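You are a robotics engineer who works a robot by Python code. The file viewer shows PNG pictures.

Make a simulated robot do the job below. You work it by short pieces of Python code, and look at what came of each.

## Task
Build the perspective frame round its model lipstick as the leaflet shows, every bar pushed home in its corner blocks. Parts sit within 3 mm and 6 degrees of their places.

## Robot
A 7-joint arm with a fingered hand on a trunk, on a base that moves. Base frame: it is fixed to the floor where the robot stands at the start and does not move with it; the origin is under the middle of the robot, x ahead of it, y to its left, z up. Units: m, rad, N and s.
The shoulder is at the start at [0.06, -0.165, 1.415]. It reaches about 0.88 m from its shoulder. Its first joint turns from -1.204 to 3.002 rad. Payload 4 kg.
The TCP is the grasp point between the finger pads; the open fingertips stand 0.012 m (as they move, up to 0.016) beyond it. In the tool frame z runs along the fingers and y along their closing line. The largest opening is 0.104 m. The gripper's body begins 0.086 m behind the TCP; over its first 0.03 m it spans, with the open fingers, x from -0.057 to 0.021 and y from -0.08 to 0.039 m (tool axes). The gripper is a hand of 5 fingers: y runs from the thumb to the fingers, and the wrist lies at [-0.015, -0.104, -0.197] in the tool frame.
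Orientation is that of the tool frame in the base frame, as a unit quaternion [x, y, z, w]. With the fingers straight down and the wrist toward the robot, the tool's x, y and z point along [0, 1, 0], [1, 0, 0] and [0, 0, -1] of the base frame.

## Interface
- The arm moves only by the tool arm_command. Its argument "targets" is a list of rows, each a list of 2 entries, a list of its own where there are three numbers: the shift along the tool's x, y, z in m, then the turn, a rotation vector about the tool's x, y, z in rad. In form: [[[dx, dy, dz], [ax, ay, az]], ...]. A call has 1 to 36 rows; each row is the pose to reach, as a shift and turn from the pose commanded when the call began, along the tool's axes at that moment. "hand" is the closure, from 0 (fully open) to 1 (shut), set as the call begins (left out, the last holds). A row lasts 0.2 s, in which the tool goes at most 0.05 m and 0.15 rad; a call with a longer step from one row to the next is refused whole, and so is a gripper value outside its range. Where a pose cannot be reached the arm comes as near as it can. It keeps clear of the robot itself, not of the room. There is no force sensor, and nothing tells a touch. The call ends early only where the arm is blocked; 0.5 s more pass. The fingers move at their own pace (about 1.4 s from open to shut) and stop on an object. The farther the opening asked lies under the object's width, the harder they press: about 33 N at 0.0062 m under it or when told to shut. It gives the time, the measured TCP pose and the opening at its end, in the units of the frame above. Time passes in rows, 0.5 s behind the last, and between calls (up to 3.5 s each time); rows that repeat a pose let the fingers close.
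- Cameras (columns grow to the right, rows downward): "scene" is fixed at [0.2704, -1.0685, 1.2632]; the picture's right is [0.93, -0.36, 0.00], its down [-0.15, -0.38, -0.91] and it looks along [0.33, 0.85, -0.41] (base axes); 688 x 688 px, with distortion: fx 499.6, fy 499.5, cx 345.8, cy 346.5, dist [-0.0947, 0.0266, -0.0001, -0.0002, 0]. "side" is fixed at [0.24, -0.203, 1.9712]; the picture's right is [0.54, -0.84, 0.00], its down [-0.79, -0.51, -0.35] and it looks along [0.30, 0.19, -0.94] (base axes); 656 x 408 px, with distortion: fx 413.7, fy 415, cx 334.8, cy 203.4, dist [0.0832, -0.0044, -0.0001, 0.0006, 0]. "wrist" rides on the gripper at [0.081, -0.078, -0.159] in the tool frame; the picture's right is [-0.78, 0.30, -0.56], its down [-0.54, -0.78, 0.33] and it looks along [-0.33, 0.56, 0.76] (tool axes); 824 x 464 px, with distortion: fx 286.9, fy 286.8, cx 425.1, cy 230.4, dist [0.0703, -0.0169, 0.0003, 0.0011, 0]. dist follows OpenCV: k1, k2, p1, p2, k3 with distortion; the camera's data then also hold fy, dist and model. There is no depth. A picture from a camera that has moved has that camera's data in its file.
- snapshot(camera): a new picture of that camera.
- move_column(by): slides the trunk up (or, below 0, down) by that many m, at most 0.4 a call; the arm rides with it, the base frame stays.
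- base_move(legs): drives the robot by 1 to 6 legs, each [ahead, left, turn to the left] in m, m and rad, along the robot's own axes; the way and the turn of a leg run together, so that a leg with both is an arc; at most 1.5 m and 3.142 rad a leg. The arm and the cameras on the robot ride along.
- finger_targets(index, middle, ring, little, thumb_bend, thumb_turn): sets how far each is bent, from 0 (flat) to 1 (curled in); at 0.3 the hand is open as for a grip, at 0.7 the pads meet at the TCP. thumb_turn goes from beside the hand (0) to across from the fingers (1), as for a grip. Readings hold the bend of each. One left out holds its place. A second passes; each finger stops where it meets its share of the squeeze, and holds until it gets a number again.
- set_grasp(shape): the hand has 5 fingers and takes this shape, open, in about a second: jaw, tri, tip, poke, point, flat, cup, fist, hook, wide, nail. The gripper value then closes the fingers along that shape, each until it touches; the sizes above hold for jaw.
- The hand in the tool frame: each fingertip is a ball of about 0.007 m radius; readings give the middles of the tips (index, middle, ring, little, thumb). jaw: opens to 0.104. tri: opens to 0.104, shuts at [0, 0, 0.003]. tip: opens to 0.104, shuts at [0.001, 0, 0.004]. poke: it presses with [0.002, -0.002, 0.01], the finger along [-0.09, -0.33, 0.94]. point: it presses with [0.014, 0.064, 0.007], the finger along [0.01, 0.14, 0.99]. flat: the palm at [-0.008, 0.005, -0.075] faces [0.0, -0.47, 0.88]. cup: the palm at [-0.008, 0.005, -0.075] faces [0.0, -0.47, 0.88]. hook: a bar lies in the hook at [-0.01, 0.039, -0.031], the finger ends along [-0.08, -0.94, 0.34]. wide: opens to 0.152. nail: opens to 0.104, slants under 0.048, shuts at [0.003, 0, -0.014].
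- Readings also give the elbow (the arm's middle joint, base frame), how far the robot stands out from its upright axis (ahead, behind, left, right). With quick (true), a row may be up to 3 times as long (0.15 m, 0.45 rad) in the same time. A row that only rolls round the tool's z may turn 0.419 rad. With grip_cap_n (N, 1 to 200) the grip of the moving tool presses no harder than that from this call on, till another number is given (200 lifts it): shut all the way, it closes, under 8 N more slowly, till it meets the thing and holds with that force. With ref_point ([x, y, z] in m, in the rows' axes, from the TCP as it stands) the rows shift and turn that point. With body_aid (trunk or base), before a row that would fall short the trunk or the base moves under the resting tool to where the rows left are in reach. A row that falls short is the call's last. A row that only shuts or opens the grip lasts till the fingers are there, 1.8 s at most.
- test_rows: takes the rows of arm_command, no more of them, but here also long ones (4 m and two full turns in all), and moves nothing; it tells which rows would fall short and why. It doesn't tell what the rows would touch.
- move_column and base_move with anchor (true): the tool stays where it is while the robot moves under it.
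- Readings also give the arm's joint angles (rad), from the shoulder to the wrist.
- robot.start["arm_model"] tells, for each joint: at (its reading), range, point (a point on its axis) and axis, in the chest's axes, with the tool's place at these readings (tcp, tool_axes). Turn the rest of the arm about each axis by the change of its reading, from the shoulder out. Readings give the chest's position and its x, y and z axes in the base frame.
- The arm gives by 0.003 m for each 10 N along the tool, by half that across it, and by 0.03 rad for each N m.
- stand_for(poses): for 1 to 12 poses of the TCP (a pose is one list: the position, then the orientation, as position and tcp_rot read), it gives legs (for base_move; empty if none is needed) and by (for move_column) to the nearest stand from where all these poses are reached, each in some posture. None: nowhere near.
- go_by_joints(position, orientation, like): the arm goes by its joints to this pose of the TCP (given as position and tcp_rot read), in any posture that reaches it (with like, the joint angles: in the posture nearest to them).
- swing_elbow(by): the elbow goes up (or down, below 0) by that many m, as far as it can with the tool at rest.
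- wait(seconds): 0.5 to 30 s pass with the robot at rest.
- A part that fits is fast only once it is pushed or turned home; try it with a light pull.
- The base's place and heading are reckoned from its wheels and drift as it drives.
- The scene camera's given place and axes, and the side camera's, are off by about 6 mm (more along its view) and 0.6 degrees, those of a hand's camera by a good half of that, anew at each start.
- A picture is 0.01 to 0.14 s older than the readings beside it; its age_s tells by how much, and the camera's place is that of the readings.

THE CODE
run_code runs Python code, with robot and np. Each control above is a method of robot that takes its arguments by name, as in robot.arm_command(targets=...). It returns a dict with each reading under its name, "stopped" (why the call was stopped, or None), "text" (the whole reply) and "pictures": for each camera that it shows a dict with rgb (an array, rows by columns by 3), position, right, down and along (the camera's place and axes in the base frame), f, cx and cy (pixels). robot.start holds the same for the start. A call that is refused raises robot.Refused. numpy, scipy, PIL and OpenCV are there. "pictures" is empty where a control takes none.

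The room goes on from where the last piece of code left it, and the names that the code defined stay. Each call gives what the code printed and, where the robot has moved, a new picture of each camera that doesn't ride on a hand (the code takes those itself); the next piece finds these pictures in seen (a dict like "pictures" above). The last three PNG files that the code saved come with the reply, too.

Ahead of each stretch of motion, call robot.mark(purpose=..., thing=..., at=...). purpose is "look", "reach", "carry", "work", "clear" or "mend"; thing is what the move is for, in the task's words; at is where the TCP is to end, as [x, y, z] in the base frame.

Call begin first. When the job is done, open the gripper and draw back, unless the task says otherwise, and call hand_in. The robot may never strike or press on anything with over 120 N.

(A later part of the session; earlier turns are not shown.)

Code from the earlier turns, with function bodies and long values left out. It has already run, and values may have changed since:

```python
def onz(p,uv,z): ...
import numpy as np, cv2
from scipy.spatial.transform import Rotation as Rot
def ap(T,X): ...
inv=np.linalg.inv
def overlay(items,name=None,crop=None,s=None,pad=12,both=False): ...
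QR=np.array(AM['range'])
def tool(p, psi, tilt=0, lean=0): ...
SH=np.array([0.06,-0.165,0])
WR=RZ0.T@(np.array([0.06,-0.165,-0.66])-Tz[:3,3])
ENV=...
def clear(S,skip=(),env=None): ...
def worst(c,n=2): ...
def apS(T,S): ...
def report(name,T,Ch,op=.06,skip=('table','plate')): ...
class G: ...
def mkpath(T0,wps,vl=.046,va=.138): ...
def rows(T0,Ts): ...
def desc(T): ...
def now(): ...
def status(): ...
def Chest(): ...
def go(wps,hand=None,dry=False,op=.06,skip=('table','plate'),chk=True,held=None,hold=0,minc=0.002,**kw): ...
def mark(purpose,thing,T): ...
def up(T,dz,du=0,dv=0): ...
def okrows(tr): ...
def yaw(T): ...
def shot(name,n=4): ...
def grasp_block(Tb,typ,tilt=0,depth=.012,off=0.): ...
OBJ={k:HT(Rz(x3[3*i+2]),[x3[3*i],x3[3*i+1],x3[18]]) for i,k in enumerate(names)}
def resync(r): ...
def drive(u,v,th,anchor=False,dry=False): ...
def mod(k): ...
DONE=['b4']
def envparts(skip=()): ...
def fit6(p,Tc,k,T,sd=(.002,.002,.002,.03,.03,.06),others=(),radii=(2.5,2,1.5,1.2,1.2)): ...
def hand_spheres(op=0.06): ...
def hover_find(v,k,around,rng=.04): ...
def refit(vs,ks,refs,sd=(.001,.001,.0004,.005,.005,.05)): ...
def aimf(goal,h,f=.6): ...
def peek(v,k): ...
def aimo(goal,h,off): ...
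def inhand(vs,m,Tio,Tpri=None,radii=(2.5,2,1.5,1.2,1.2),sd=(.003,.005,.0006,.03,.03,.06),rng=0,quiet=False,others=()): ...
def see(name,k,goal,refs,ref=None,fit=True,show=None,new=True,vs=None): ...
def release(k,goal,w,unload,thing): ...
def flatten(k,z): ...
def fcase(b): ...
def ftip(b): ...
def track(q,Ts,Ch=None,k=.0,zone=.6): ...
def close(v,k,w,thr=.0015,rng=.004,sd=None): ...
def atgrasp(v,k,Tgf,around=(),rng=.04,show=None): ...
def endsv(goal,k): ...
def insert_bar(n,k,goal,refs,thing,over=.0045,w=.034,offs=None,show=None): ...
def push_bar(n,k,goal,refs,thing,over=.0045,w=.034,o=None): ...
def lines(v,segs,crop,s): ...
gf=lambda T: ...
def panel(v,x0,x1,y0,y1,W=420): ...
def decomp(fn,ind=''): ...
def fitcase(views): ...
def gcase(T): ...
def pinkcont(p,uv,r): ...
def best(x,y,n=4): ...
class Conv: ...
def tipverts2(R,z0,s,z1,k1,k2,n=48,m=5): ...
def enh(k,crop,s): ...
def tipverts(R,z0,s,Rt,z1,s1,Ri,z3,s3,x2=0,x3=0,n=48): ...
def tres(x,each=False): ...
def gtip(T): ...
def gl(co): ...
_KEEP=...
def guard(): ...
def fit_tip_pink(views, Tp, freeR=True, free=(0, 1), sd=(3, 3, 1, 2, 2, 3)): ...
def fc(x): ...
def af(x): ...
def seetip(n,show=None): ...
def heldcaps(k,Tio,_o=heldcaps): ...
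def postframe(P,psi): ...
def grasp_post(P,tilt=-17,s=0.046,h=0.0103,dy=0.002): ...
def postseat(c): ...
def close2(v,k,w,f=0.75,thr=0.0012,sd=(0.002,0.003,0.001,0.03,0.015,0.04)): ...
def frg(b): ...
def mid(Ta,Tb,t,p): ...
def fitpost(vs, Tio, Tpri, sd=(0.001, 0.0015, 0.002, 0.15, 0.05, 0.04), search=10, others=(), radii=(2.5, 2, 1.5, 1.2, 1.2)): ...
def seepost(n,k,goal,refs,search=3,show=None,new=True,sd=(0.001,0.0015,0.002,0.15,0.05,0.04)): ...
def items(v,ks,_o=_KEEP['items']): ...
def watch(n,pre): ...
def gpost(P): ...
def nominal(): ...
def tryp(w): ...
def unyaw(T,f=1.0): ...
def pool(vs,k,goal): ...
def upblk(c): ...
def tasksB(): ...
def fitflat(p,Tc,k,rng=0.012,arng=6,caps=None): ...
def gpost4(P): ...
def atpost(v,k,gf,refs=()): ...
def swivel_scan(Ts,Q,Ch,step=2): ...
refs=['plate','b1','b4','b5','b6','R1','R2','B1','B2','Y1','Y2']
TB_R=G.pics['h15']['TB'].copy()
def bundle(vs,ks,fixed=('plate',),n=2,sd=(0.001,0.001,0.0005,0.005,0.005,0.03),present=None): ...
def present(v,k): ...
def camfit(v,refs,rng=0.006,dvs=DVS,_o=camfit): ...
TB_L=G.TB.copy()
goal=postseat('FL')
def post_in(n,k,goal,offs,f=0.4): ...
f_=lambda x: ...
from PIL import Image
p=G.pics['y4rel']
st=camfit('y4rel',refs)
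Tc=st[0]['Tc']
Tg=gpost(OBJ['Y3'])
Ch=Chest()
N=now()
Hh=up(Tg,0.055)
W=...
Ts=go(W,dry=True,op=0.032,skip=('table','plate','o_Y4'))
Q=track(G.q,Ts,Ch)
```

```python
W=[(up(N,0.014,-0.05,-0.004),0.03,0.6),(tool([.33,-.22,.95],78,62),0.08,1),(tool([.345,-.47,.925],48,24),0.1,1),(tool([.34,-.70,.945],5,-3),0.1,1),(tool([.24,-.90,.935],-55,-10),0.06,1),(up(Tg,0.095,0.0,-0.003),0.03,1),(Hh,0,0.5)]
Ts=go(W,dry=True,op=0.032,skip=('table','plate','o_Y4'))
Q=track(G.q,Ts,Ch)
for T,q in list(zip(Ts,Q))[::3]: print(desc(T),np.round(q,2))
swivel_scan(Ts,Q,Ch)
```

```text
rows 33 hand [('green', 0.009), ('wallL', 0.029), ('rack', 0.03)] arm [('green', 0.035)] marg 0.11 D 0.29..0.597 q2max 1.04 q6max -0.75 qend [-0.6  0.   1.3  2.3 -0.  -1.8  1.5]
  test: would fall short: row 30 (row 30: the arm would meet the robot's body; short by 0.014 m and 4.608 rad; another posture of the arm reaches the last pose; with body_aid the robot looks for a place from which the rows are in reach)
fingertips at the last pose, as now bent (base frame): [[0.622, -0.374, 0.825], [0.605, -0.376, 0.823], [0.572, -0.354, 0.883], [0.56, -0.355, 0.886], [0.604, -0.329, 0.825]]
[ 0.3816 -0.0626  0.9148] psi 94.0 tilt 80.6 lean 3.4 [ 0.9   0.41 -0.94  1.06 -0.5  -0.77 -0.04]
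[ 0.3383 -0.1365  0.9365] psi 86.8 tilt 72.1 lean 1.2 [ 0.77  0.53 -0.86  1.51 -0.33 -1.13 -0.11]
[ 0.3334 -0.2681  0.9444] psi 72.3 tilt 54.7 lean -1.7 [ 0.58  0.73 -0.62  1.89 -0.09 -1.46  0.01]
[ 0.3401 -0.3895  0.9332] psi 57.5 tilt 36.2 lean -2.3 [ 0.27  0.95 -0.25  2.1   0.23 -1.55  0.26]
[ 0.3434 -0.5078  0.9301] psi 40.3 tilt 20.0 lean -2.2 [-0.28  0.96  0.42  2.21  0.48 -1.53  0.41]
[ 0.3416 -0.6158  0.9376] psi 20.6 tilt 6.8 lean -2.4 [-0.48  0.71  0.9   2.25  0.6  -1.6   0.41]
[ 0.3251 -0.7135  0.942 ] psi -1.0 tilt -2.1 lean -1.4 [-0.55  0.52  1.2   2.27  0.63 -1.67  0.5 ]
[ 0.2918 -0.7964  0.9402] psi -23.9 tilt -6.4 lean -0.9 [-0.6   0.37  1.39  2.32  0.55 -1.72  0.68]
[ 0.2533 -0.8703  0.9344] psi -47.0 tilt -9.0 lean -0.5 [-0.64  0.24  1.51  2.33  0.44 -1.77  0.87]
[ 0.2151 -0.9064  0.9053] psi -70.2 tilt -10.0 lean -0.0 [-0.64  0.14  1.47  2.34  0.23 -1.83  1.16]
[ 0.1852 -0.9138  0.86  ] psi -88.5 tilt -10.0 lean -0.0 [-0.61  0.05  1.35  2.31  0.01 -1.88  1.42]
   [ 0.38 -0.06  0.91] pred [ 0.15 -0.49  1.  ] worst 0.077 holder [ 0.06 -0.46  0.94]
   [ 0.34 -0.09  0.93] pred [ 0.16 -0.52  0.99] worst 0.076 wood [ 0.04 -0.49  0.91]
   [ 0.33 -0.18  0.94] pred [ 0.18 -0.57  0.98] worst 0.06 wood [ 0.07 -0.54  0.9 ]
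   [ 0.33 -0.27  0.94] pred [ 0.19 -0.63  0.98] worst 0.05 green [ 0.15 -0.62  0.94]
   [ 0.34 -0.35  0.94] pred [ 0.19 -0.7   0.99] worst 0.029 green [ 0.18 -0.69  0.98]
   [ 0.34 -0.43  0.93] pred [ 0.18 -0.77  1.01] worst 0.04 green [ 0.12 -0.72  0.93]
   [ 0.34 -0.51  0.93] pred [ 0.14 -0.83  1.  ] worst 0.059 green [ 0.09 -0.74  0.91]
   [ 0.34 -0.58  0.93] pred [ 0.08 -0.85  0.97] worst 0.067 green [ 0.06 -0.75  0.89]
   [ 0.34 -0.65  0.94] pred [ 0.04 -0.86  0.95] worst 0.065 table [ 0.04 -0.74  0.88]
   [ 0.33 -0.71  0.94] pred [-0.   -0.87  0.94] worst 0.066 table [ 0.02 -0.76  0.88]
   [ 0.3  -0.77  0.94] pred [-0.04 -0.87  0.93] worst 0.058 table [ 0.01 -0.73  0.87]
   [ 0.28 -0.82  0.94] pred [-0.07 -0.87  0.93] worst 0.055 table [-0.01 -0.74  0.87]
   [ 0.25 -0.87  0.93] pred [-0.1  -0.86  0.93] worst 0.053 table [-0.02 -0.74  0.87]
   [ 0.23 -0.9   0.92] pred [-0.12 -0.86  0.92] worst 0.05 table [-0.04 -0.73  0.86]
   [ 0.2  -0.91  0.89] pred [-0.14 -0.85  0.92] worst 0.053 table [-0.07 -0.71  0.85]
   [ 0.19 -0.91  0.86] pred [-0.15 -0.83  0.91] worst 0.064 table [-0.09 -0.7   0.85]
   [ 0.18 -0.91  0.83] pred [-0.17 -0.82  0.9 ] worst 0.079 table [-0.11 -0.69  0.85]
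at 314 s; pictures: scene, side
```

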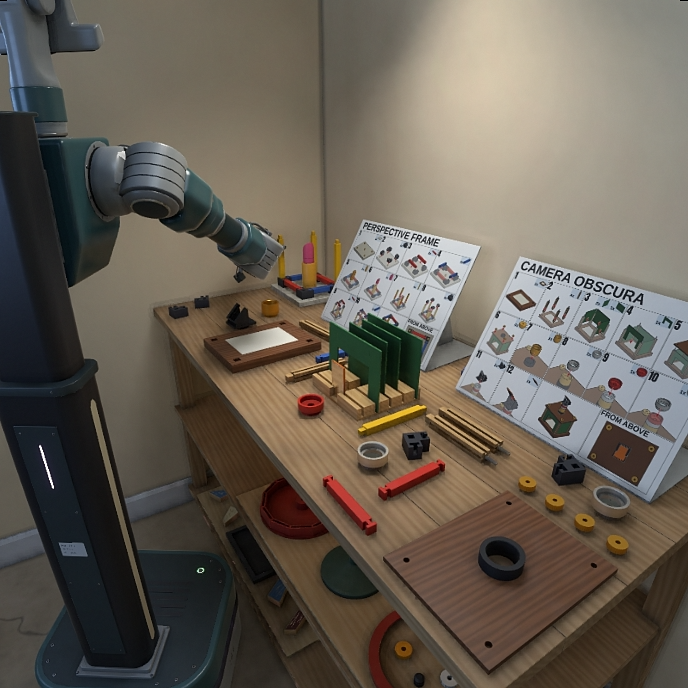

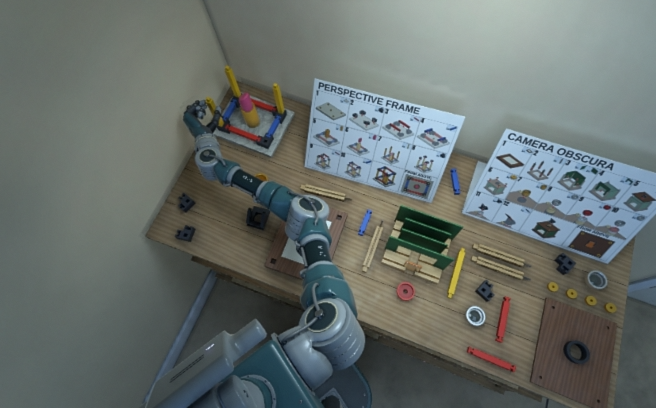

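```python
def rowclear(Ts,op,skip=('table','plate'),held=None):
    hs=hand_spheres(op)
    if held is not None: hs=np.r_[hs,held]
    for i,T in enumerate(Ts):
        w=worst(clear(apS(T,hs),skip),1)
        if w[0][1]<0.02: print('   ',i+1,desc(T),w)
rowclear(Ts,0.032)
V={}
V['a']=[(up(N,0.014,-0.05,-0.004),0.03,0.6),(tool([.31,-.22,.94],78,62),0.08,1),(tool([.32,-.47,.90],48,24),0.1,1),(tool([.32,-.70,.935],8,-3),0.1,1),(tool([.25,-.93,.925],-45,-10),0.06,1),(up(Tg,0.085,0.0,-0.012),0.03,1),(Hh,0,0.5)]
V['b']=[(up(N,0.014,-0.05,-0.004),0.03,0.6),(tool([.31,-.22,.94],78,62),0.08,1),(tool([.30,-.47,.90],55,24),0.1,1),(tool([.27,-.70,.935],25,-5),0.1,1),(tool([.21,-.94,.92],-25,-10),0.06,1),(up(Tg,0.08,0.0,-0.015),0.03,1),(Hh,0,0.5)]
V['c']=[(up(N,0.014,-0.05,-0.004),0.03,0.6),(tool([.30,-.22,.93],78,60),0.08,1),(tool([.25,-.45,.87],55,15),0.1,1),(tool([.16,-.68,.85],30,-10),0.1,1),(tool([.14,-.90,.85],-20,-12),0.06,1),(up(Tg,0.07,-0.015,-0.012),0.03,1),(Hh,0,0.5)]
for k_,W in V.items():
    print(k_); Ts=go(W,dry=True,op=0.032,skip=('table','plate','o_Y4'))
```

```text
1 [ 0.3816 -0.0626  0.9148] psi 94.0 tilt 80.6 lean 3.4 [('o_Y4', 0.016)]
    27 [ 0.2278 -0.8994  0.9181] psi -62.5 tilt -9.9 lean -0.1 [('green', 0.015)]
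    28 [ 0.2151 -0.9064  0.9053] psi -70.2 tilt -10.0 lean -0.0 [('green', 0.009)]
    29 [ 0.2024 -0.9099  0.8903] psi -78.0 tilt -10.0 lean 0.0 [('green', 0.014)]
a
  rows 33 hand [('green', 0.022), ('wallL', 0.029), ('rack', 0.03)] arm [('green', 0.032)] marg 0.15 D 0.31..0.597 q2max 1.00 q6max -0.75 qend [-0.5 -0.   1.3  2.3 -0.1 -1.8  1.4]
  test: would fall short: row 30, 31, 32, 33 (row 30: joint 1, 5 at its end (1 is at the shoulder); short by 0.01 m and 4.032 rad; another posture of the arm reaches the last pose; with body_aid the robot looks for a place from which the rows are in reach)
fingertips at the last pose, as now bent (base frame): [[0.622, -0.374, 0.825], [0.605, -0.376, 0.823], [0.572, -0.354, 0.883], [0.56, -0.355, 0.886], [0.604, -0.329, 0.825]]
b
  rows 34 hand [('green', 0.021), ('wallL', 0.029), ('rack', 0.03)] arm [('green', 0.033)] marg 0.15 D 0.29..0.597 q2max 1.06 q6max -0.75 qend [-0.4 -0.   1.4  2.3 -0.2 -1.8  1.3]
  test: would fall short: row 31 (row 31: the arm would meet the robot's body; short by 0.006 m and 4.677 rad; another posture of the arm reaches the last pose; with body_aid the robot looks for a place from which the rows are in reach)
fingertips at the last pose, as now bent (base frame): [[0.622, -0.374, 0.825], [0.605, -0.376, 0.823], [0.572, -0.354, 0.883], [0.56, -0.355, 0.886], [0.604, -0.329, 0.825]]
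c
  rows 35 hand [('green', -0.007), ('mirror', 0.008), ('wallL', 0.029)] arm [('green', 0.033)] marg 0.02 D 0.25..0.597 q2max 0.94 q6max -0.75 qend [-0.5 -0.   1.3  2.3 -0.1 -1.8  1.4]
  test: would fall short: row 33 (row 33: the arm would meet the robot's body; short by 0.003 m and 4.782 rad; another posture of the arm reaches the last pose; with body_aid the robot looks for a place from which the rows are in reach)
fingertips at the last pose, as now bent (base frame): [[0.622, -0.374, 0.825], [0.605, -0.376, 0.823], [0.572, -0.354, 0.883], [0.56, -0.355, 0.886], [0.604, -0.329, 0.825]]
at 314 s; pictures: scene, side
```

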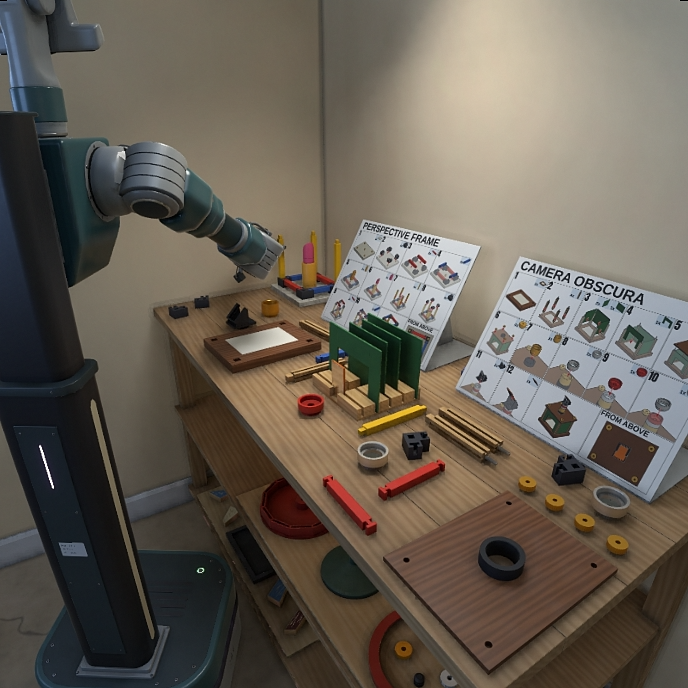

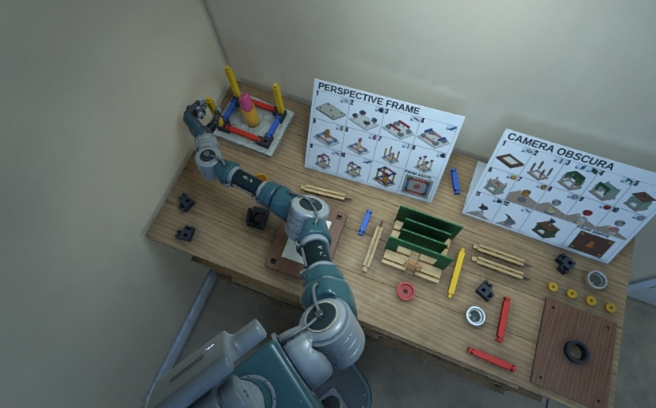

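```python
def testshift(W,h):
    # path as if the trunk (and the hand with it) were h higher
    Ts=mkpath(up(now(),h),W)
    Tl=[up(T,-h) for T in Ts]
    if len(Tl)>36: Tl=Tl[1::2]+[Tl[-1]]
    tr=robot.test_rows(targets=rows(now(),Tl))
    Ch2=up(Chest(),h); Q=track(G.q,Ts,Ch2)
    print('h',h,len(Ts),tr['text'].split('\n')[0][:200],'| qend',np.round(Q[-1],1),'q6min %.2f q2max %.2f'%(Q[:,5].min(),Q[:,1].max()))
    return Ts
for h in (0.05,0.07,0.09):
    N2=up(N,h)
    W=[(up(N2,0.0,-0.04,-0.01),0.03,0.8),(tool([.32,-.24,.96],76,58),0.08,1),(tool([.32,-.47,.93],48,24),0.1,1),(tool([.32,-.70,.945],8,-3),0.1,1),(tool([.25,-.93,.925],-45,-10),0.06,1),(up(Tg,0.085,0.0,-0.012),0.03,1),(Hh,0,0.5)]
    Ts=testshift(W,h)
    Ch2=up(Chest(),h)
    G.TB=TB_L
    Ch3=up(Chest(),h)
    report('FRpost',tool(postseat('FR')[:3,3]+[0,0,0.043],88,80),Ch3,0.02,skip=('table','plate','o_Y3'))
    report('FRblk',grasp_block(upblk('FR'),90,10),Ch3,0.03)
    G.TB=TB_R
    report('b7',grasp_block(OBJ['b7'],90,10),Ch2,0.055,skip=('table','plate','o_b7','o_b7y'))
    report('b8',grasp_block(OBJ['b8'],270,22),Ch2,0.055,skip=('table','plate','o_b8','o_b8y'))
decomp(resync); decomp(drive)
```

```text
h 0.05 32 would fall short: row 29 (row 29: joint 1, 5 at its end (1 is at the shoulder); short by 0.01 m and 3.892 rad; another posture of the arm reaches the last pose; with body_aid the robot looks for a pla | qend [-0.5 -0.1  1.3  2.2 -0.2 -1.6  1.4] q6min -1.69 q2max 1.05
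FRpost D0.523 [('holder', 0.013), ('cup', 0.043)]  | q6+1 sw -90..10 best -10 [ 0.3  0.2 -0.   1.4  2.4  0.5  2.6] c0.08 | q6-1 sw -120..30 best -60 [ 0.5  0.7 -0.8  1.4 -0.6 -0.9  0.2] c0.07
FRblk D0.581 [('tip2', 0.048), ('tip', 0.055)]  | q6+1 sw -120..120 best -20 [ 0.8  0.5 -0.1  1.1 -2.4  1.3  2.4] c0.13 | q6-1 sw -120..120 best -70 [ 1.2  0.9 -1.1  1.1  1.4 -0.9 -0.5] c0.13
b7 D0.437 [('lens', 0.006), ('wpost2', 0.011)]  | q6+1 sw -50..-40 best -40 [-0.8  0.   1.2  1.8 -2.7  1.  -2.8] c0.08 | q6-1 sw -50..70 best 30 [ 0.1  0.1  2.   1.8  0.1 -1.2 -0.7] c0.08
b8 D0.636 [('leaf2', 0.007), ('nuts', 0.016)]  | q6+1 sw -90..-90 best -90 [ 2.1  2.3 -2.4  0.7 -2.1  0.4 -2.8] c0.13 | q6-1 sw -90..50 best 0 [-0.4  0.7  1.8  0.7  0.2 -0.7 -0.4] c0.10
h 0.07 32 would fall short: row 29 (row 29: joint 1, 5 at its end (1 is at the shoulder); short by 0.009 m and 3.822 rad; another posture of the arm reaches the last pose; with body_aid the robot looks for a pl | qend [-0.5 -0.1  1.2  2.1 -0.2 -1.6  1.5] q6min -1.64 q2max 1.06
FRpost D0.534 [('holder', 0.013), ('cup', 0.043)]  | q6+1 sw -100..10 best 0 [0.3 0.1 0.1 1.4 2.4 0.4 2.5] c0.08 | q6-1 sw -120..30 best -60 [ 0.5  0.7 -0.8  1.4 -0.7 -0.8  0.2] c0.07
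FRblk D0.584 [('tip2', 0.048), ('tip', 0.055)]  | q6+1 sw -120..120 best -30 [ 0.8  0.6 -0.3  1.1 -2.3  1.2  2.5] c0.13 | q6-1 sw -120..120 best -60 [ 1.   0.8 -0.9  1.1  1.3 -1.  -0.5] c0.13
b7 D0.449 [('lens', 0.006), ('wpost2', 0.011)]  | q6-1 sw -50..70 best 30 [ 0.1  0.1  2.   1.8  0.2 -1.2 -0.7] c0.08
b8 D0.645 [('leaf2', 0.007), ('nuts', 0.016)]  | q6+1 sw -100..-100 best -100 [-1.   0.9  0.5  0.6 -1.9  0.3 -2.8] c0.13 | q6-1 sw -100..50 best 0 [-0.4  0.8  1.8  0.6  0.2 -0.6 -0.4] c0.11
h 0.09 32 would fall short: row 29 (row 29: joint 1, 5 at its end (1 is at the shoulder); short by 0.008 m and 3.718 rad; another posture of the arm reaches the last pose; with body_aid the robot looks for a pl | qend [-0.5 -0.1  1.2  2.1 -0.2 -1.5  1.5] q6min -1.58 q2max 1.07
FRpost D0.546 [('holder', 0.013), ('cup', 0.043)]  | q6+1 sw -100..20 best 0 [0.3 0.1 0.1 1.3 2.3 0.3 2.6] c0.08 | q6-1 sw -120..30 best -70 [ 0.6  0.7 -1.   1.3 -0.7 -0.9  0.4] c0.07
FRblk D0.588 [('tip2', 0.048), ('tip', 0.055)]  | q6+1 sw -120..120 best -30 [ 0.8  0.6 -0.3  1.1 -2.3  1.2  2.5] c0.13 | q6-1 sw -120..120 best -60 [ 1.   0.8 -0.9  1.1  1.3 -0.9 -0.5] c0.13
b7 D0.462 [('lens', 0.006), ('wpost2', 0.011)]  | q6-1 sw -60..70 best 30 [ 0.1  0.1  2.   1.7  0.2 -1.1 -0.7] c0.08
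b8 D0.655 [('leaf2', 0.007), ('nuts', 0.016)]  | q6+1 sw -20..-20 best -20 [-0.5  0.8  1.5  0.4 -2.7  0.5  2.9] c0.14 | q6-1 sw -120..40 best 0 [-0.4  0.8  1.8  0.4  0.2 -0.5 -0.4] c0.13
def resync (r) : G.r=r; G.cmd=pose(r); note(r); return None
def drive (u, v, th, anchor=False, dry=False) : _=stance(); u0=_0; v0=_1; t0=_2; d=(Rz(-t0)[(:2,:2)]@[(u-u0),(v-v0)]); ph=np.radians((th-t0)); if (abs(ph)<0.0001) FALSE->L206; ->L430; L206:; L430:; V=(np.array([[np.sin(ph),-(1-np.cos(ph))],[(1-np.cos(ph)),np.sin(ph)]])/ph); a=np.linalg.solve(V,d); leg=[float(a[0]),float(a[1]),float(ph)]; print('leg',np.round(leg,3)); if dry FALSE->L650; return None; L650:; r=robot.base_move(legs=[leg],anchor=anchor); resync(r); print('stance',np.round(stance(),3),r['robot x, y, heading']); status(); if r['stopped'] FALSE->L870; print(r['text']); L870:; return r
at 314 s; pictures: scene, side
```

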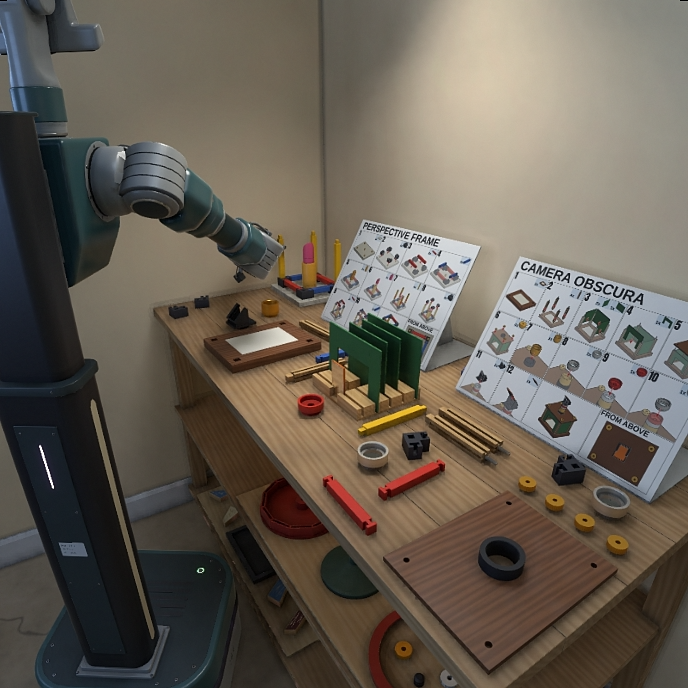

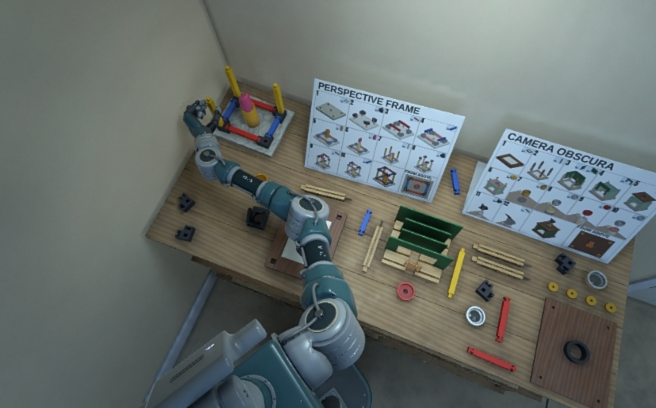

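```python
print(np.round(QR,2))
rs=np.random.default_rng(1)
def pathclear(Ts,op,skip=('table','plate'),held=None):
    hs=hand_spheres(op)
    if held is not None: hs=np.r_[hs,held]
    H={}
    for T in Ts:
        for k_,v_ in clear(apS(T,hs),skip).items(): H[k_]=min(H.get(k_,9),v_)
    return H
Ch=Chest()
res=[]
import time as _t; t0_=_t.time()
for it in range(400):
    a=[rs.uniform(.24,.33),rs.uniform(.86,.93),rs.uniform(20,60),rs.uniform(0,30)]
    b=[rs.uniform(.15,.34),rs.uniform(.86,.95),rs.uniform(-40,40),rs.uniform(-25,5)]
    c=[rs.uniform(.15,.26),rs.uniform(-.98,-.88),rs.uniform(.85,.93),rs.uniform(-80,-20),rs.uniform(-25,0)]
    W=[(up(N,0.014,-0.05,-0.004),0.03,0.6),(tool([.31,-.22,.935],76,58),0.08,1),(tool([a[0],-.47,a[1]],a[2],a[3]),0.1,1),(tool([b[0],-.70,b[1]],b[2],b[3]),0.1,1),(tool(c[:3],c[3],c[4]),0.06,1),(up(Tg,0.08,-0.003,-0.01),0.03,1),(Hh,0,0.5)]
    Ts=mkpath(N,W)
    Dm=min(np.linalg.norm(ap(inv(Ch)@T,WR)-SH) for T in Ts)
    if Dm<0.26: continue
    H=pathclear(Ts,0.032,('table','plate','o_Y4'))
    if min(H.values())<0.018: continue
    Tl=Ts+[Tg]
    if len(Tl)>36: Tl=Tl[1::2]+[Tl[-1]]
    tr=robot.test_rows(targets=rows(now(),Tl))
    ok=okrows(tr)
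    res.append((ok,len(Ts),a,b,c,W,tr['text'][:110]))
    if _t.time()-t0_>100 or sum(r[0] for r in res)>=10: break
print(it,len(res))
for r in res[:60]: print(r[0],r[1],np.round(r[2],2),np.round(r[3],2),np.round(r[4],2),r[6][18:75] if not r[0] else '')
```

```text
[[-1.15  2.97]
 [-0.4   2.57]
 [-2.57  2.57]
 [ 0.03  2.51]
 [-2.86  2.86]
 [-2.01  2.01]
 [-3.    3.  ]]
399 5
False 36 [ 0.25  0.93 46.98  1.87] [  0.31   0.95  27.02 -24.71] [  0.2   -0.92   0.92 -49.83 -23.07] row 17 (row 17: the arm would meet the robot's body; shor
False 34 [ 0.29  0.88 52.12 15.43] [  0.26   0.94  14.02 -21.5 ] [  0.23  -0.95   0.91 -46.26 -11.48] row 32 (row 32: joint 1, 5 at its end (1 is at the should
False 37 [ 0.26  0.92 24.05  9.28] [ 0.31  0.92 34.68  0.46] [  0.17  -0.94   0.93 -37.82  -5.15] row 18 (row 18: the arm would meet the robot's body; shor
False 35 [ 0.32  0.88 45.09 27.5 ] [  0.22   0.93  31.71 -23.55] [  0.18  -0.96   0.92 -43.97 -21.91] row 32 (row 32: the arm would meet the robot's body; shor
False 33 [ 0.25  0.92 51.92 16.04] [  0.31   0.94 -11.39  -4.81] [  0.16  -0.98   0.91 -66.92 -14.87] row 31 (row 31: the arm would meet the robot's body; shor
at 314 s; pictures: scene, side
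```

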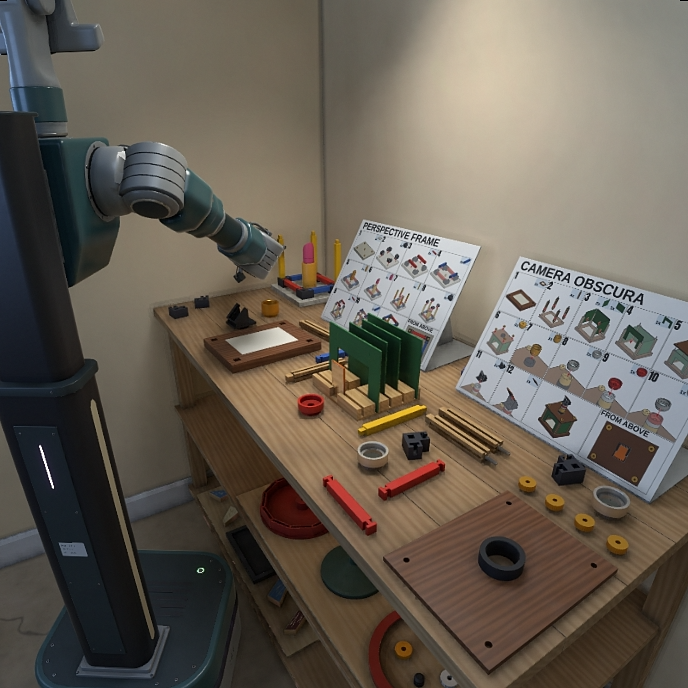

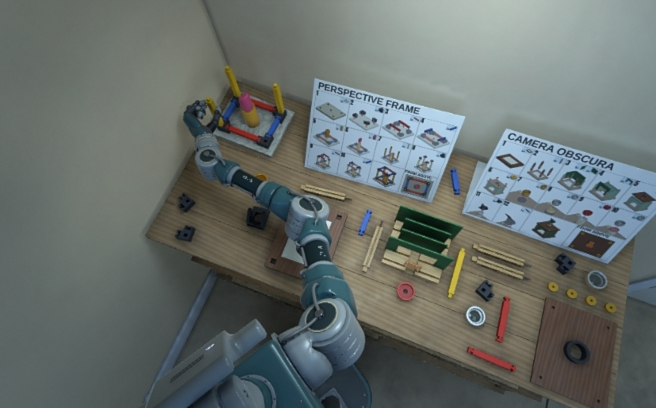

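```python
res=[]
t0_=_t.time()
for it in range(400):
    z0=[rs.uniform(.28,.33),rs.uniform(.90,.94),rs.uniform(45,76),rs.uniform(35,58)]
    a=[rs.uniform(.27,.36),rs.uniform(.86,.94),rs.uniform(-30,30),rs.uniform(-10,30)]
    b=[rs.uniform(.24,.34),rs.uniform(.93,.95),rs.uniform(-80,-30),rs.uniform(-20,15)]
    c=[rs.uniform(.19,.26),rs.uniform(-.96,-.91),rs.uniform(.92,.94),rs.uniform(-90,-60),rs.uniform(-15,10)]
    W=[(up(N,0.014,-0.05,-0.004),0.03,0.6),(tool([z0[0],-.22,z0[1]],z0[2],z0[3]),0.08,1),(tool([a[0],-.47,a[1]],a[2],a[3]),0.1,1),(tool([b[0],-.70,b[1]],b[2],b[3]),0.1,1),(tool(c[:3],c[3],c[4]),0.06,1),(up(Tg,0.08,-0.003,-0.01),0.03,1),(Hh,0,0.5)]
    Ts=mkpath(N,W)
    Dm=min(np.linalg.norm(ap(inv(Ch)@T,WR)-SH) for T in Ts)
    if Dm<0.26: continue
    H=pathclear(Ts,0.032,('table','plate','o_Y4'))
    if min(H.values())<0.016: continue
    Tl=Ts+[Tg]
    if len(Tl)>36: Tl=Tl[1::2]+[Tl[-1]]
    tr=robot.test_rows(targets=rows(now(),Tl))
    ok=okrows(tr)
    res.append((ok,len(Ts),z0,a,b,c,W,tr['text'][:130]))
    if _t.time()-t0_>100 or sum(r[0] for r in res)>=12: break
print(it,len(res))
for r in res[:50]: print(r[0],r[1],*[np.round(x,2) for x in r[2:6]],r[7][18:75] if not r[0] else '')
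```

```text
35 28
False 34 [ 0.32  0.91 48.09 53.23] [ 0.31  0.91  5.05 20.43] [  0.34   0.94 -61.74 -13.88] [  0.2   -0.93   0.93 -81.67  -3.92] row 31 (row 31: joint 3, 6 at its end (1 is at the should
False 34 [ 0.31  0.91 66.93 57.64] [ 0.33  0.94 20.03 20.73] [  0.29   0.94 -67.64  10.61] [  0.19  -0.92   0.94 -80.04   5.  ] row 31 (row 31: joint 3, 6 at its end (1 is at the should
False 35 [ 0.3   0.93 64.5  36.28] [ 0.3   0.86 14.96 24.83] [  0.34   0.94 -60.44  -1.64] [  0.22  -0.95   0.94 -78.17   7.39] row 32 (row 32: joint 3, 6 at its end (1 is at the should
False 34 [ 0.31  0.93 65.63 45.79] [ 0.33  0.92 22.16  8.43] [  0.29   0.95 -54.26   1.71] [  0.21  -0.91   0.93 -70.48   3.63] row 31 (row 31: joint 3, 6 at its end (1 is at the should
False 34 [ 0.32  0.9  56.47 48.77] [  0.36   0.9  -29.85  28.81] [  0.3    0.93 -62.76  13.56] [  0.21  -0.93   0.93 -71.62  -2.84] row 32, 33, 34, 35 (row 32: the arm would meet the robot'
False 33 [ 0.3   0.9  53.77 49.28] [0.32 0.9  4.32 5.  ] [  0.29   0.94 -44.25  13.73] [  0.21  -0.91   0.94 -65.79   2.88] row 31 (row 31: joint 3, 6 at its end (1 is at the should
False 35 [ 0.28  0.93 63.95 40.74] [  0.29   0.89 -10.73   5.97] [  0.29   0.95 -60.11 -19.01] [  0.24  -0.96   0.93 -70.35   0.38] row 33 (row 33: joint 3, 6 at its end (1 is at the should
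False 33 [ 0.32  0.94 55.32 51.68] [ 0.35  0.93 17.83 10.87] [  0.32   0.93 -54.34  -0.9 ] [  0.2   -0.92   0.93 -78.05  -0.35] row 30 (row 30: joint 3, 6 at its end (1 is at the should
False 35 [ 0.3   0.92 67.75 40.2 ] [ 0.33  0.88 21.61  6.64] [  0.34   0.93 -53.3   -4.09] [  0.21  -0.95   0.92 -65.48 -10.63] row 33 (row 33: the arm would meet the robot's body; shor
False 36 [ 0.28  0.92 51.9  43.5 ] [  0.34   0.91 -21.05  -4.85] [  0.3    0.95 -56.36   3.6 ] [  0.25  -0.95   0.93 -60.7    2.16] row 17, 18, 19 (row 17: joint 7 at its end (1 is at the s
False 37 [ 0.32  0.9  62.86 38.38] [  0.33   0.9  -26.56  -1.24] [  0.28   0.93 -63.37  14.97] [  0.21  -0.93   0.92 -61.57   6.08] row 18 (row 18: joint 3, 6 at its end (1 is at the should
True 35 [ 0.28  0.91 63.26 38.64] [ 0.3   0.92 11.44 15.58] [  0.24   0.93 -74.02  -0.28] [  0.24  -0.94   0.94 -87.73 -11.28] 
False 34 [ 0.28  0.92 51.15 56.28] [  0.28   0.92 -25.9   -0.49] [  0.27   0.95 -31.98   2.94] [  0.22  -0.92   0.93 -87.38  -6.15] row 30 (row 30: the arm would meet the robot's body; shor
True 35 [ 0.29  0.93 51.99 42.93] [ 0.33  0.9  16.32 20.12] [  0.33   0.94 -60.99 -18.1 ] [  0.2   -0.95   0.92 -89.93  -4.23] 
False 35 [ 0.3   0.92 60.02 36.64] [ 0.35  0.93 29.08 24.24] [  0.33   0.95 -60.12 -17.5 ] [  0.23  -0.92   0.94 -81.97  -6.58] row 31 (row 31: joint 3, 6 at its end (1 is at the should
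False 34 [ 0.31  0.94 60.53 45.78] [  0.33   0.93 -23.92  17.26] [  0.27   0.93 -35.16  12.3 ] [  0.2   -0.94   0.94 -68.78  -4.87] row 32 (row 32: joint 3, 6 at its end (1 is at the should
False 35 [ 0.29  0.94 63.9  43.92] [ 0.29  0.94  9.13 -9.66] [  0.3    0.95 -54.91 -15.55] [  0.22  -0.94   0.93 -87.04  -6.48] row 31, 32, 33, 34, 35, 36 (row 31: joint 1, 5 at its end
False 35 [ 0.32  0.91 60.71 57.33] [ 0.32  0.93  2.42 25.47] [  0.29   0.95 -74.25   0.89] [  0.19  -0.93   0.93 -62.17 -10.92] row 33, 34, 35, 36 (row 33: joint 6, 7 at its end (1 is a
False 36 [ 0.33  0.94 62.47 36.7 ] [  0.35   0.9  -14.41  12.34] [  0.29   0.93 -55.17 -18.27] [  0.2   -0.92   0.93 -60.98   4.  ] row 17 (row 17: the arm would meet the robot's body; shor
False 36 [ 0.29  0.93 63.62 52.41] [ 0.32  0.92 28.1   9.69] [  0.33   0.94 -69.68  14.88] [  0.24  -0.96   0.94 -68.4  -14.6 ] row 17, 18, 19 (row 17: joint 6, 7 at its end (1 is at th
False 34 [ 0.3   0.94 57.64 56.78] [ 0.31  0.92 21.86 13.45] [  0.29   0.95 -63.53  -3.19] [  0.22  -0.92   0.94 -84.69   6.36] row 30 (row 30: joint 3, 6 at its end (1 is at the should
False 32 [ 0.3   0.92 46.71 51.83] [ 0.32  0.89 -4.04 26.37] [  0.26   0.94 -53.67   9.95] [  0.26  -0.95   0.92 -84.71 -13.56] row 28 (row 28: joint 3, 6 at its end (1 is at the should
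True 34 [ 0.3   0.91 45.   54.69] [  0.35   0.87 -14.61  29.23] [  0.32   0.94 -63.3   -0.62] [  0.24  -0.95   0.92 -87.87  -8.69] 
False 34 [ 0.33  0.9  62.7  52.88] [ 0.3   0.93 -5.   23.17] [  0.25   0.94 -68.13  -4.88] [  0.23  -0.93   0.94 -66.27 -12.65] row 32, 33, 34, 35 (row 32: joint 6, 7 at its end (1 is a
False 33 [ 0.32  0.91 56.34 35.52] [ 0.28  0.92 -9.07 28.62] [  0.29   0.95 -30.37  14.26] [  0.22  -0.93   0.92 -70.53  -6.08] row 31 (row 31: joint 3, 6 at its end (1 is at the should
True 34 [ 0.32  0.92 62.15 52.93] [  0.35   0.91 -24.12   9.76] [  0.33   0.94 -50.33 -17.81] [  0.26  -0.96   0.92 -87.95   0.51] 
False 35 [ 0.32  0.92 52.21 36.54] [  0.33   0.91 -10.85   0.31] [  0.31   0.94 -57.47  -4.21] [  0.25  -0.96   0.94 -76.91 -14.19] row 32, 33, 34, 35, 36 (row 32: joint 6, 7 at its end (1 
False 35 [ 0.31  0.92 50.55 37.94] [ 0.32  0.91 19.36 21.58] [  0.32   0.94 -62.59 -19.91] [  0.25  -0.92   0.94 -68.69 -14.74] row 32 (row 32: the arm would meet the robot's body; shor
at 314 s; pictures: scene, side
```

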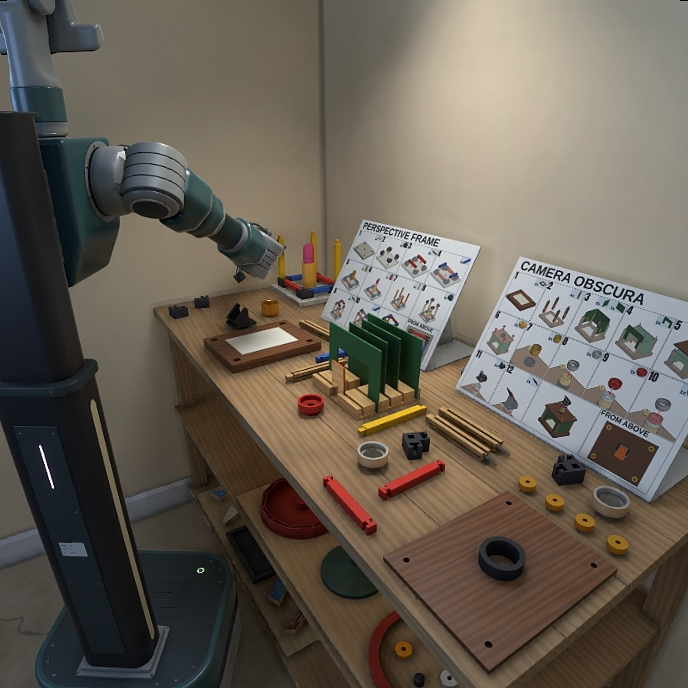

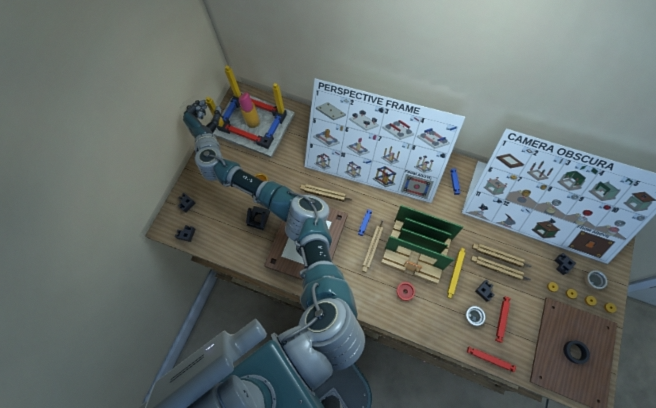

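```python
decomp(rows); decomp(guard)
def rows2(T0_,Ts):
    out=[]; prev=np.zeros(3)
    for T in Ts:
        D=inv(T0_)@T
        r=Rot.from_matrix(D[:3,:3]).as_rotvec(); a=np.linalg.norm(r)
        if a>1e-6:
            r2=r*(a-2*np.pi)/a
            if np.linalg.norm(r2-prev)<np.linalg.norm(r-prev): r=r2
        prev=r
        out.append([[float(x) for x in D[:3,3]],[float(x) for x in r]])
    return out
for k_ in 'ab':
    Ts=mkpath(N,V[k_]); Tl=Ts+[Tg]
    R_=rows2(N,Tl); print(np.round(np.array(R_)[-7:,1],2).tolist())
    print(robot.test_rows(targets=R_)['text'][:200])
```

```text
def rows (T0, Ts) : L18:; for in Ts (end L236); T=it; L86:; for in lT((inv(T0)@T))[:3] (end L118); a=it; append float(a); ->L86; L118:; lT((inv(T0)@T))[:3]; a=a; L188:; for in lT((inv(T0)@T))[3:] (end L220); a=it; append float(a); ->L188; L220:; lT((inv(T0)@T))[3:]; a=a; append [[],[]]; ->L18; L236:; Ts; a=a; T=T; return []; !SWAP; !SWAP; a=?; !SWAP; !SWAP; a=?; !SWAP; !SWAP; a=?; T=?
def guard () : L42:; for in _KEEP.items() (end L142); _=it; k=_0; v=_1; if (globals()[k] is not v) TRUE->L88; ->L42; L88:; print('restored',k); globals()[k]=v; ->L42; L142:; _KEEP.items(); return None
[[1.69, 0.38, 2.41], [1.76, 0.25, 2.5], [1.81, 0.13, 2.57], [1.85, 0.04, 2.61], [1.87, -0.0, 2.63], [1.87, -0.0, 2.63], [1.87, -0.0, 2.63]]
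every row is in reach
fingertips at the last pose, as now bent (base frame): [[0.622, -0.374, 0.77], [0.605, -0.376, 0.768], [0.572, -0.354, 0.829], [0.56, -0.355, 0.831], [0.604, -0.329, 0.77]]
[[1.71, 0.35, 2.43], [1.77, 0.22, 2.51], [1.81, 0.13, 2.57], [1.84, 0.05, 2.61], [1.87, -0.0, 2.63], [1.87, -0.0, 2.63], [1.87, -0.0, 2.63]]
every row is in reach
fingertips at the last pose, as now bent (base frame): [[0.622, -0.374, 0.77], [0.605, -0.376, 0.768], [0.572, -0.354, 0.829], [0.56, -0.355, 0.831], [0.604, -0.329, 0.77]]
at 314 s; pictures: scene, side
```

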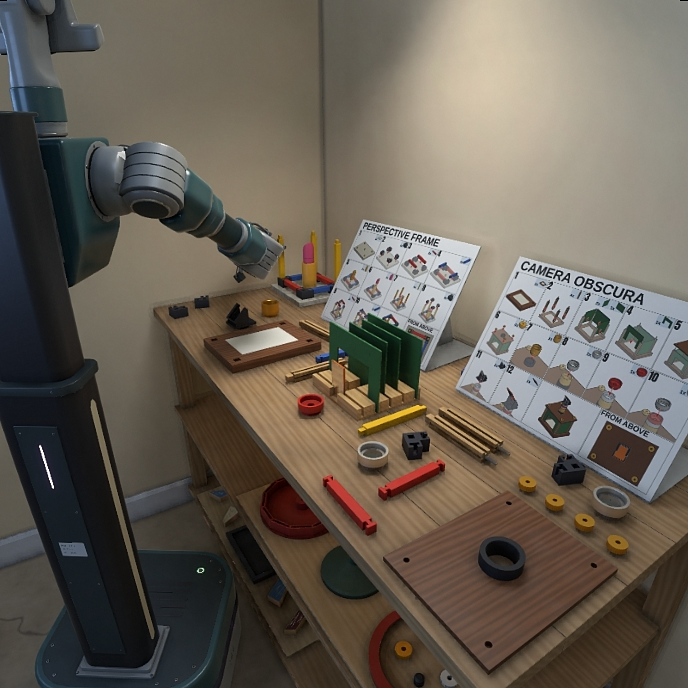

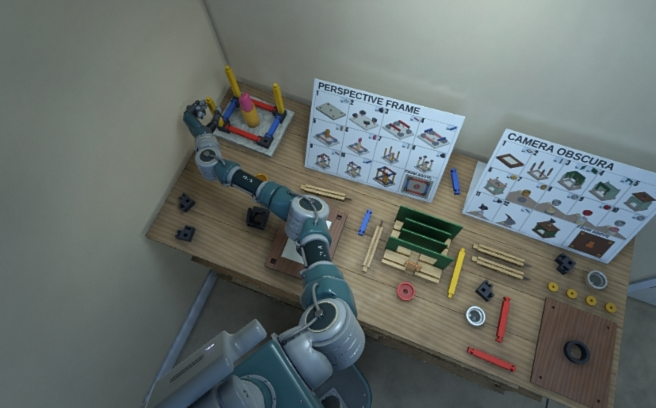

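```python
rows=rows2
if 'rows' in _KEEP: _KEEP['rows']=rows2
Ts=mkpath(N,V['a']); swivel_scan(Ts,track(G.q,Ts,Ch),Ch)
mark('reach','yellow post',Tg)
go(V['a'],op=0.032,skip=('table','plate','o_Y4'))
its=hover_find('y3h','Y3',['b7'],0.02)
overlay(its,'a.png',s=2.5,pad=90,both=True)
Image.fromarray(G.pics['y3h']['rgb']).save('b.png')
```

```text
[ 0.38 -0.06  0.91] pred [ 0.15 -0.49  1.  ] worst 0.082 holder [ 0.05 -0.46  0.94]
   [ 0.34 -0.09  0.93] pred [ 0.15 -0.52  0.99] worst 0.081 wood [ 0.03 -0.49  0.92]
   [ 0.32 -0.18  0.93] pred [ 0.17 -0.57  0.98] worst 0.059 wood [ 0.06 -0.54  0.9 ]
   [ 0.31 -0.26  0.93] pred [ 0.17 -0.63  0.97] worst 0.047 wood [ 0.06 -0.59  0.89]
   [ 0.32 -0.35  0.92] pred [ 0.17 -0.69  0.98] worst 0.032 green [ 0.17 -0.69  0.97]
   [ 0.32 -0.43  0.91] pred [ 0.17 -0.77  1.  ] worst 0.045 green [ 0.16 -0.76  0.98]
   [ 0.32 -0.51  0.91] pred [ 0.13 -0.84  1.  ] worst 0.068 green [ 0.08 -0.78  0.92]
   [ 0.32 -0.58  0.92] pred [ 0.07 -0.87  0.97] worst 0.063 table [ 0.03 -0.75  0.88]
   [ 0.32 -0.66  0.93] pred [ 0.01 -0.88  0.95] worst 0.058 table [ 0.01 -0.74  0.88]
   [ 0.31 -0.73  0.93] pred [-0.03 -0.88  0.94] worst 0.061 table [-0.01 -0.77  0.88]
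   [ 0.29 -0.8   0.93] pred [-0.07 -0.88  0.94] worst 0.056 table [-0.01 -0.74  0.87]
   [ 0.27 -0.86  0.93] pred [-0.1  -0.88  0.93] worst 0.056 table [-0.02 -0.75  0.87]
   [ 0.25 -0.91  0.92] pred [-0.12 -0.87  0.92] worst 0.055 table [-0.03 -0.75  0.87]
   [ 0.23 -0.93  0.9 ] pred [-0.13 -0.85  0.91] worst 0.052 table [-0.05 -0.74  0.86]
   [ 0.2  -0.93  0.88] pred [-0.14 -0.83  0.9 ] worst 0.057 table [-0.08 -0.72  0.85]
   [ 0.19 -0.92  0.86] pred [-0.15 -0.81  0.89] worst 0.067 table [-0.09 -0.71  0.85]
   [ 0.18 -0.91  0.83] pred [-0.16 -0.79  0.89] worst 0.062 table [-0.09 -0.65  0.85]
  rows 33 hand [('green', 0.022), ('wallL', 0.029), ('rack', 0.03)] arm [('green', 0.032)] marg 0.15 D 0.31..0.597 q2max 1.00 q6max -0.75 qend [-0.5 -0.   1.3  2.3 -0.1 -1.8  1.4]
t321.5 [ 0.1817 -0.9103  0.8266] psi -89.4 tilt -10.2 lean -0.1 | err mm [-1.8  1.6 -1.3] deg [-0.15 -0.15  0.18] | w 0.0345 q [-0.46 -0.03  1.34  2.27 -0.15 -1.8   1.34] elb [-0.16 -0.78  0.88] zc 1.188 
   coarse [-0.0004  0.0003 -0.6   ] score 0.73
   Y3 moved [-0.84  0.07 -0.  ] [ 0.    0.   -0.11] inl 266 288 tool-cmd [-1.8  0.7 -3.5]
at 322 s; pictures: scene, side, a.png, b.png
```

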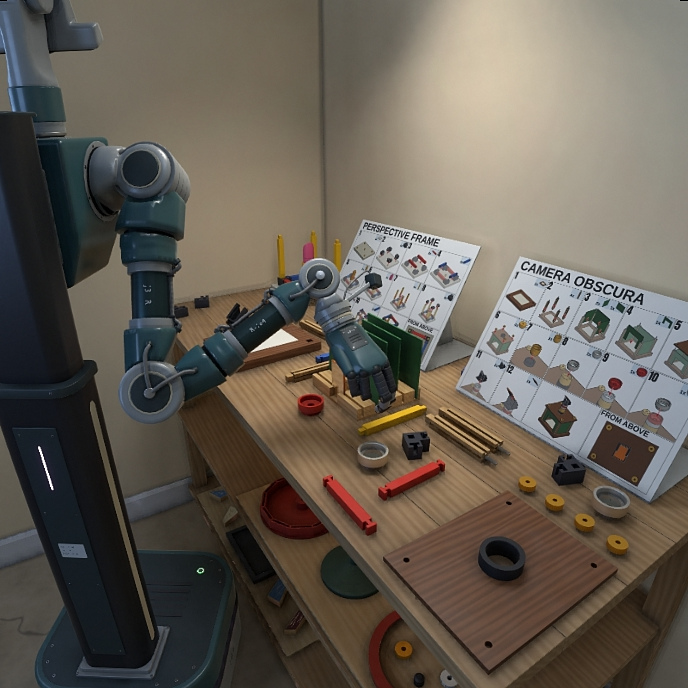

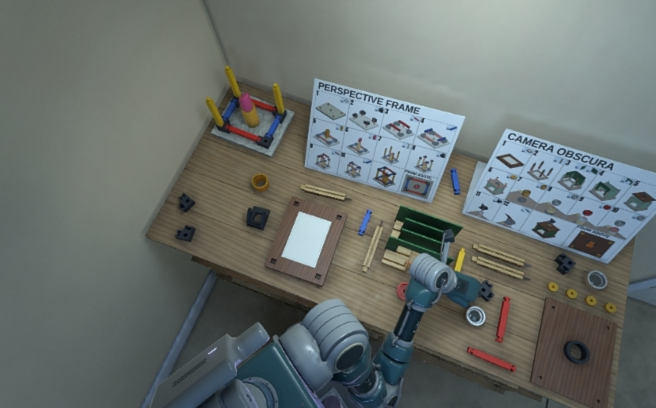

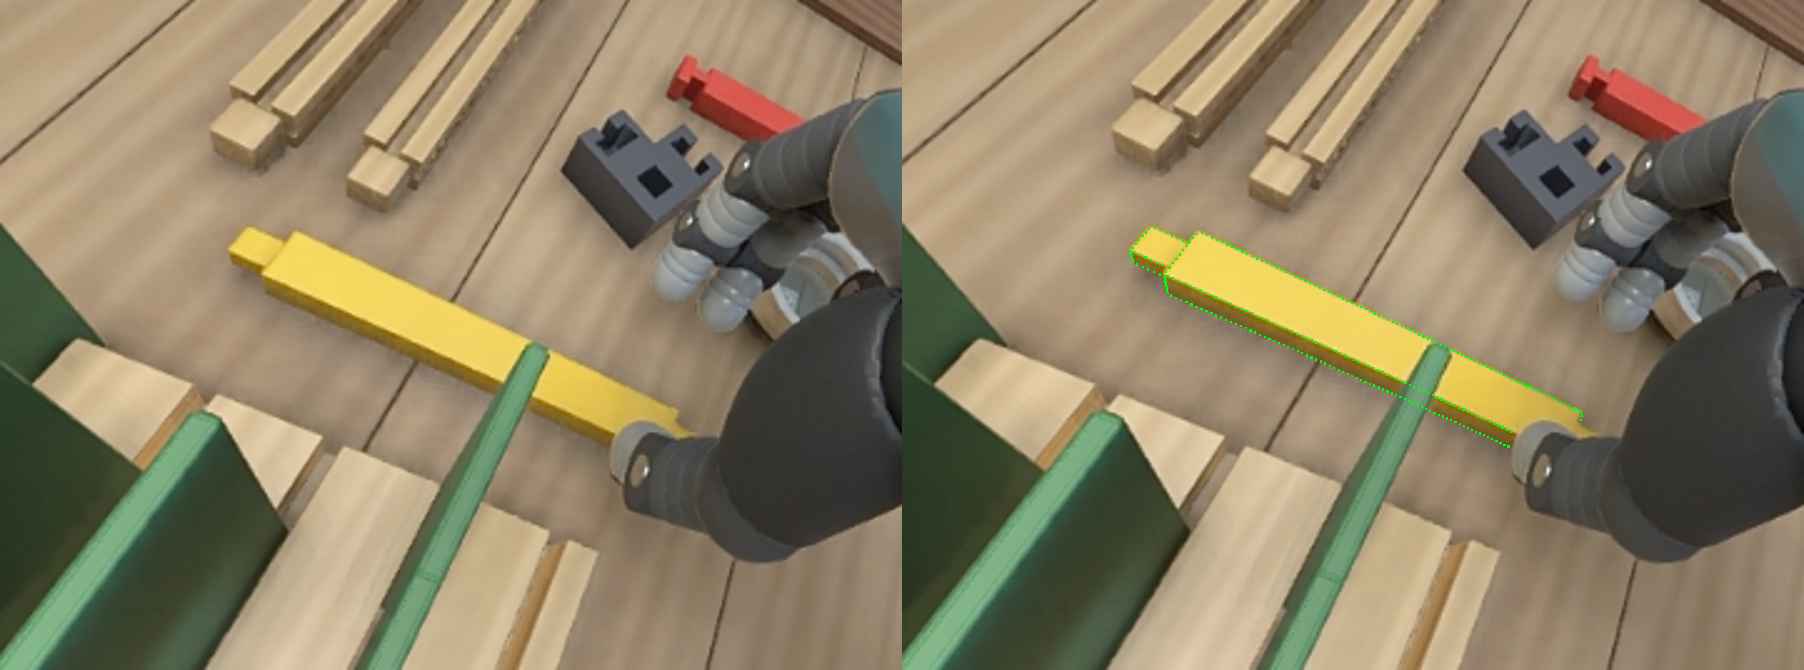

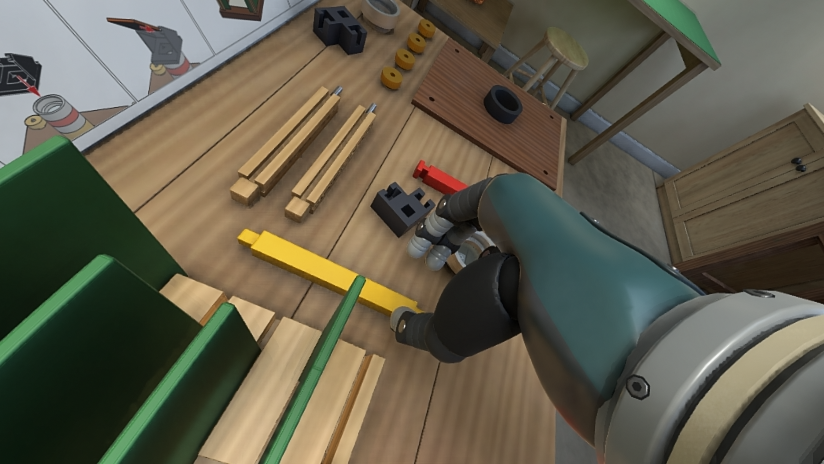

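```python
decomp(onz)
p=G.pics['y3h']; Tc=its[0]['Tc']
for z in (0.78,0.785,0.79):
    print(z,[np.round(onz(p,Tc,np.array([px],float),z),4).tolist() for px in [(384,359),(366,349),(338,340),(322,331),(283,317)]])
print('panel top',np.round(onz(p,Tc,np.array([(360,277),(229,304),(106,255),(63,136)],float),0.892),4))
Image.fromarray(p['rgb'][260:464,220:480]).resize((1040,816),Image.LANCZOS).save('a.png')
```

```text
def onz (p, uv, z) : d=ray(p,uv); o=np.array(p['position']); r=(o+(d*((z-o[2])/d[(:,2)])[(:,None)])); if (np.ndim(uv)==1) FALSE->L190; return r[0]; L190:; return r
Traceback (most recent call last):
  File "code214", line 4, in <module>
    print(z,[np.round(onz(p,Tc,np.array([px],float),z),4).tolist() for px in [(384,359),(366,349),(338,340),(322,331),(283,317)]])
                      ~~~^^^^^^^^^^^^^^^^^^^^^^^^^^^^^
TypeError: onz() takes 3 positional arguments but 4 were given
at 322 s; pictures: none, as the robot has not moved
```

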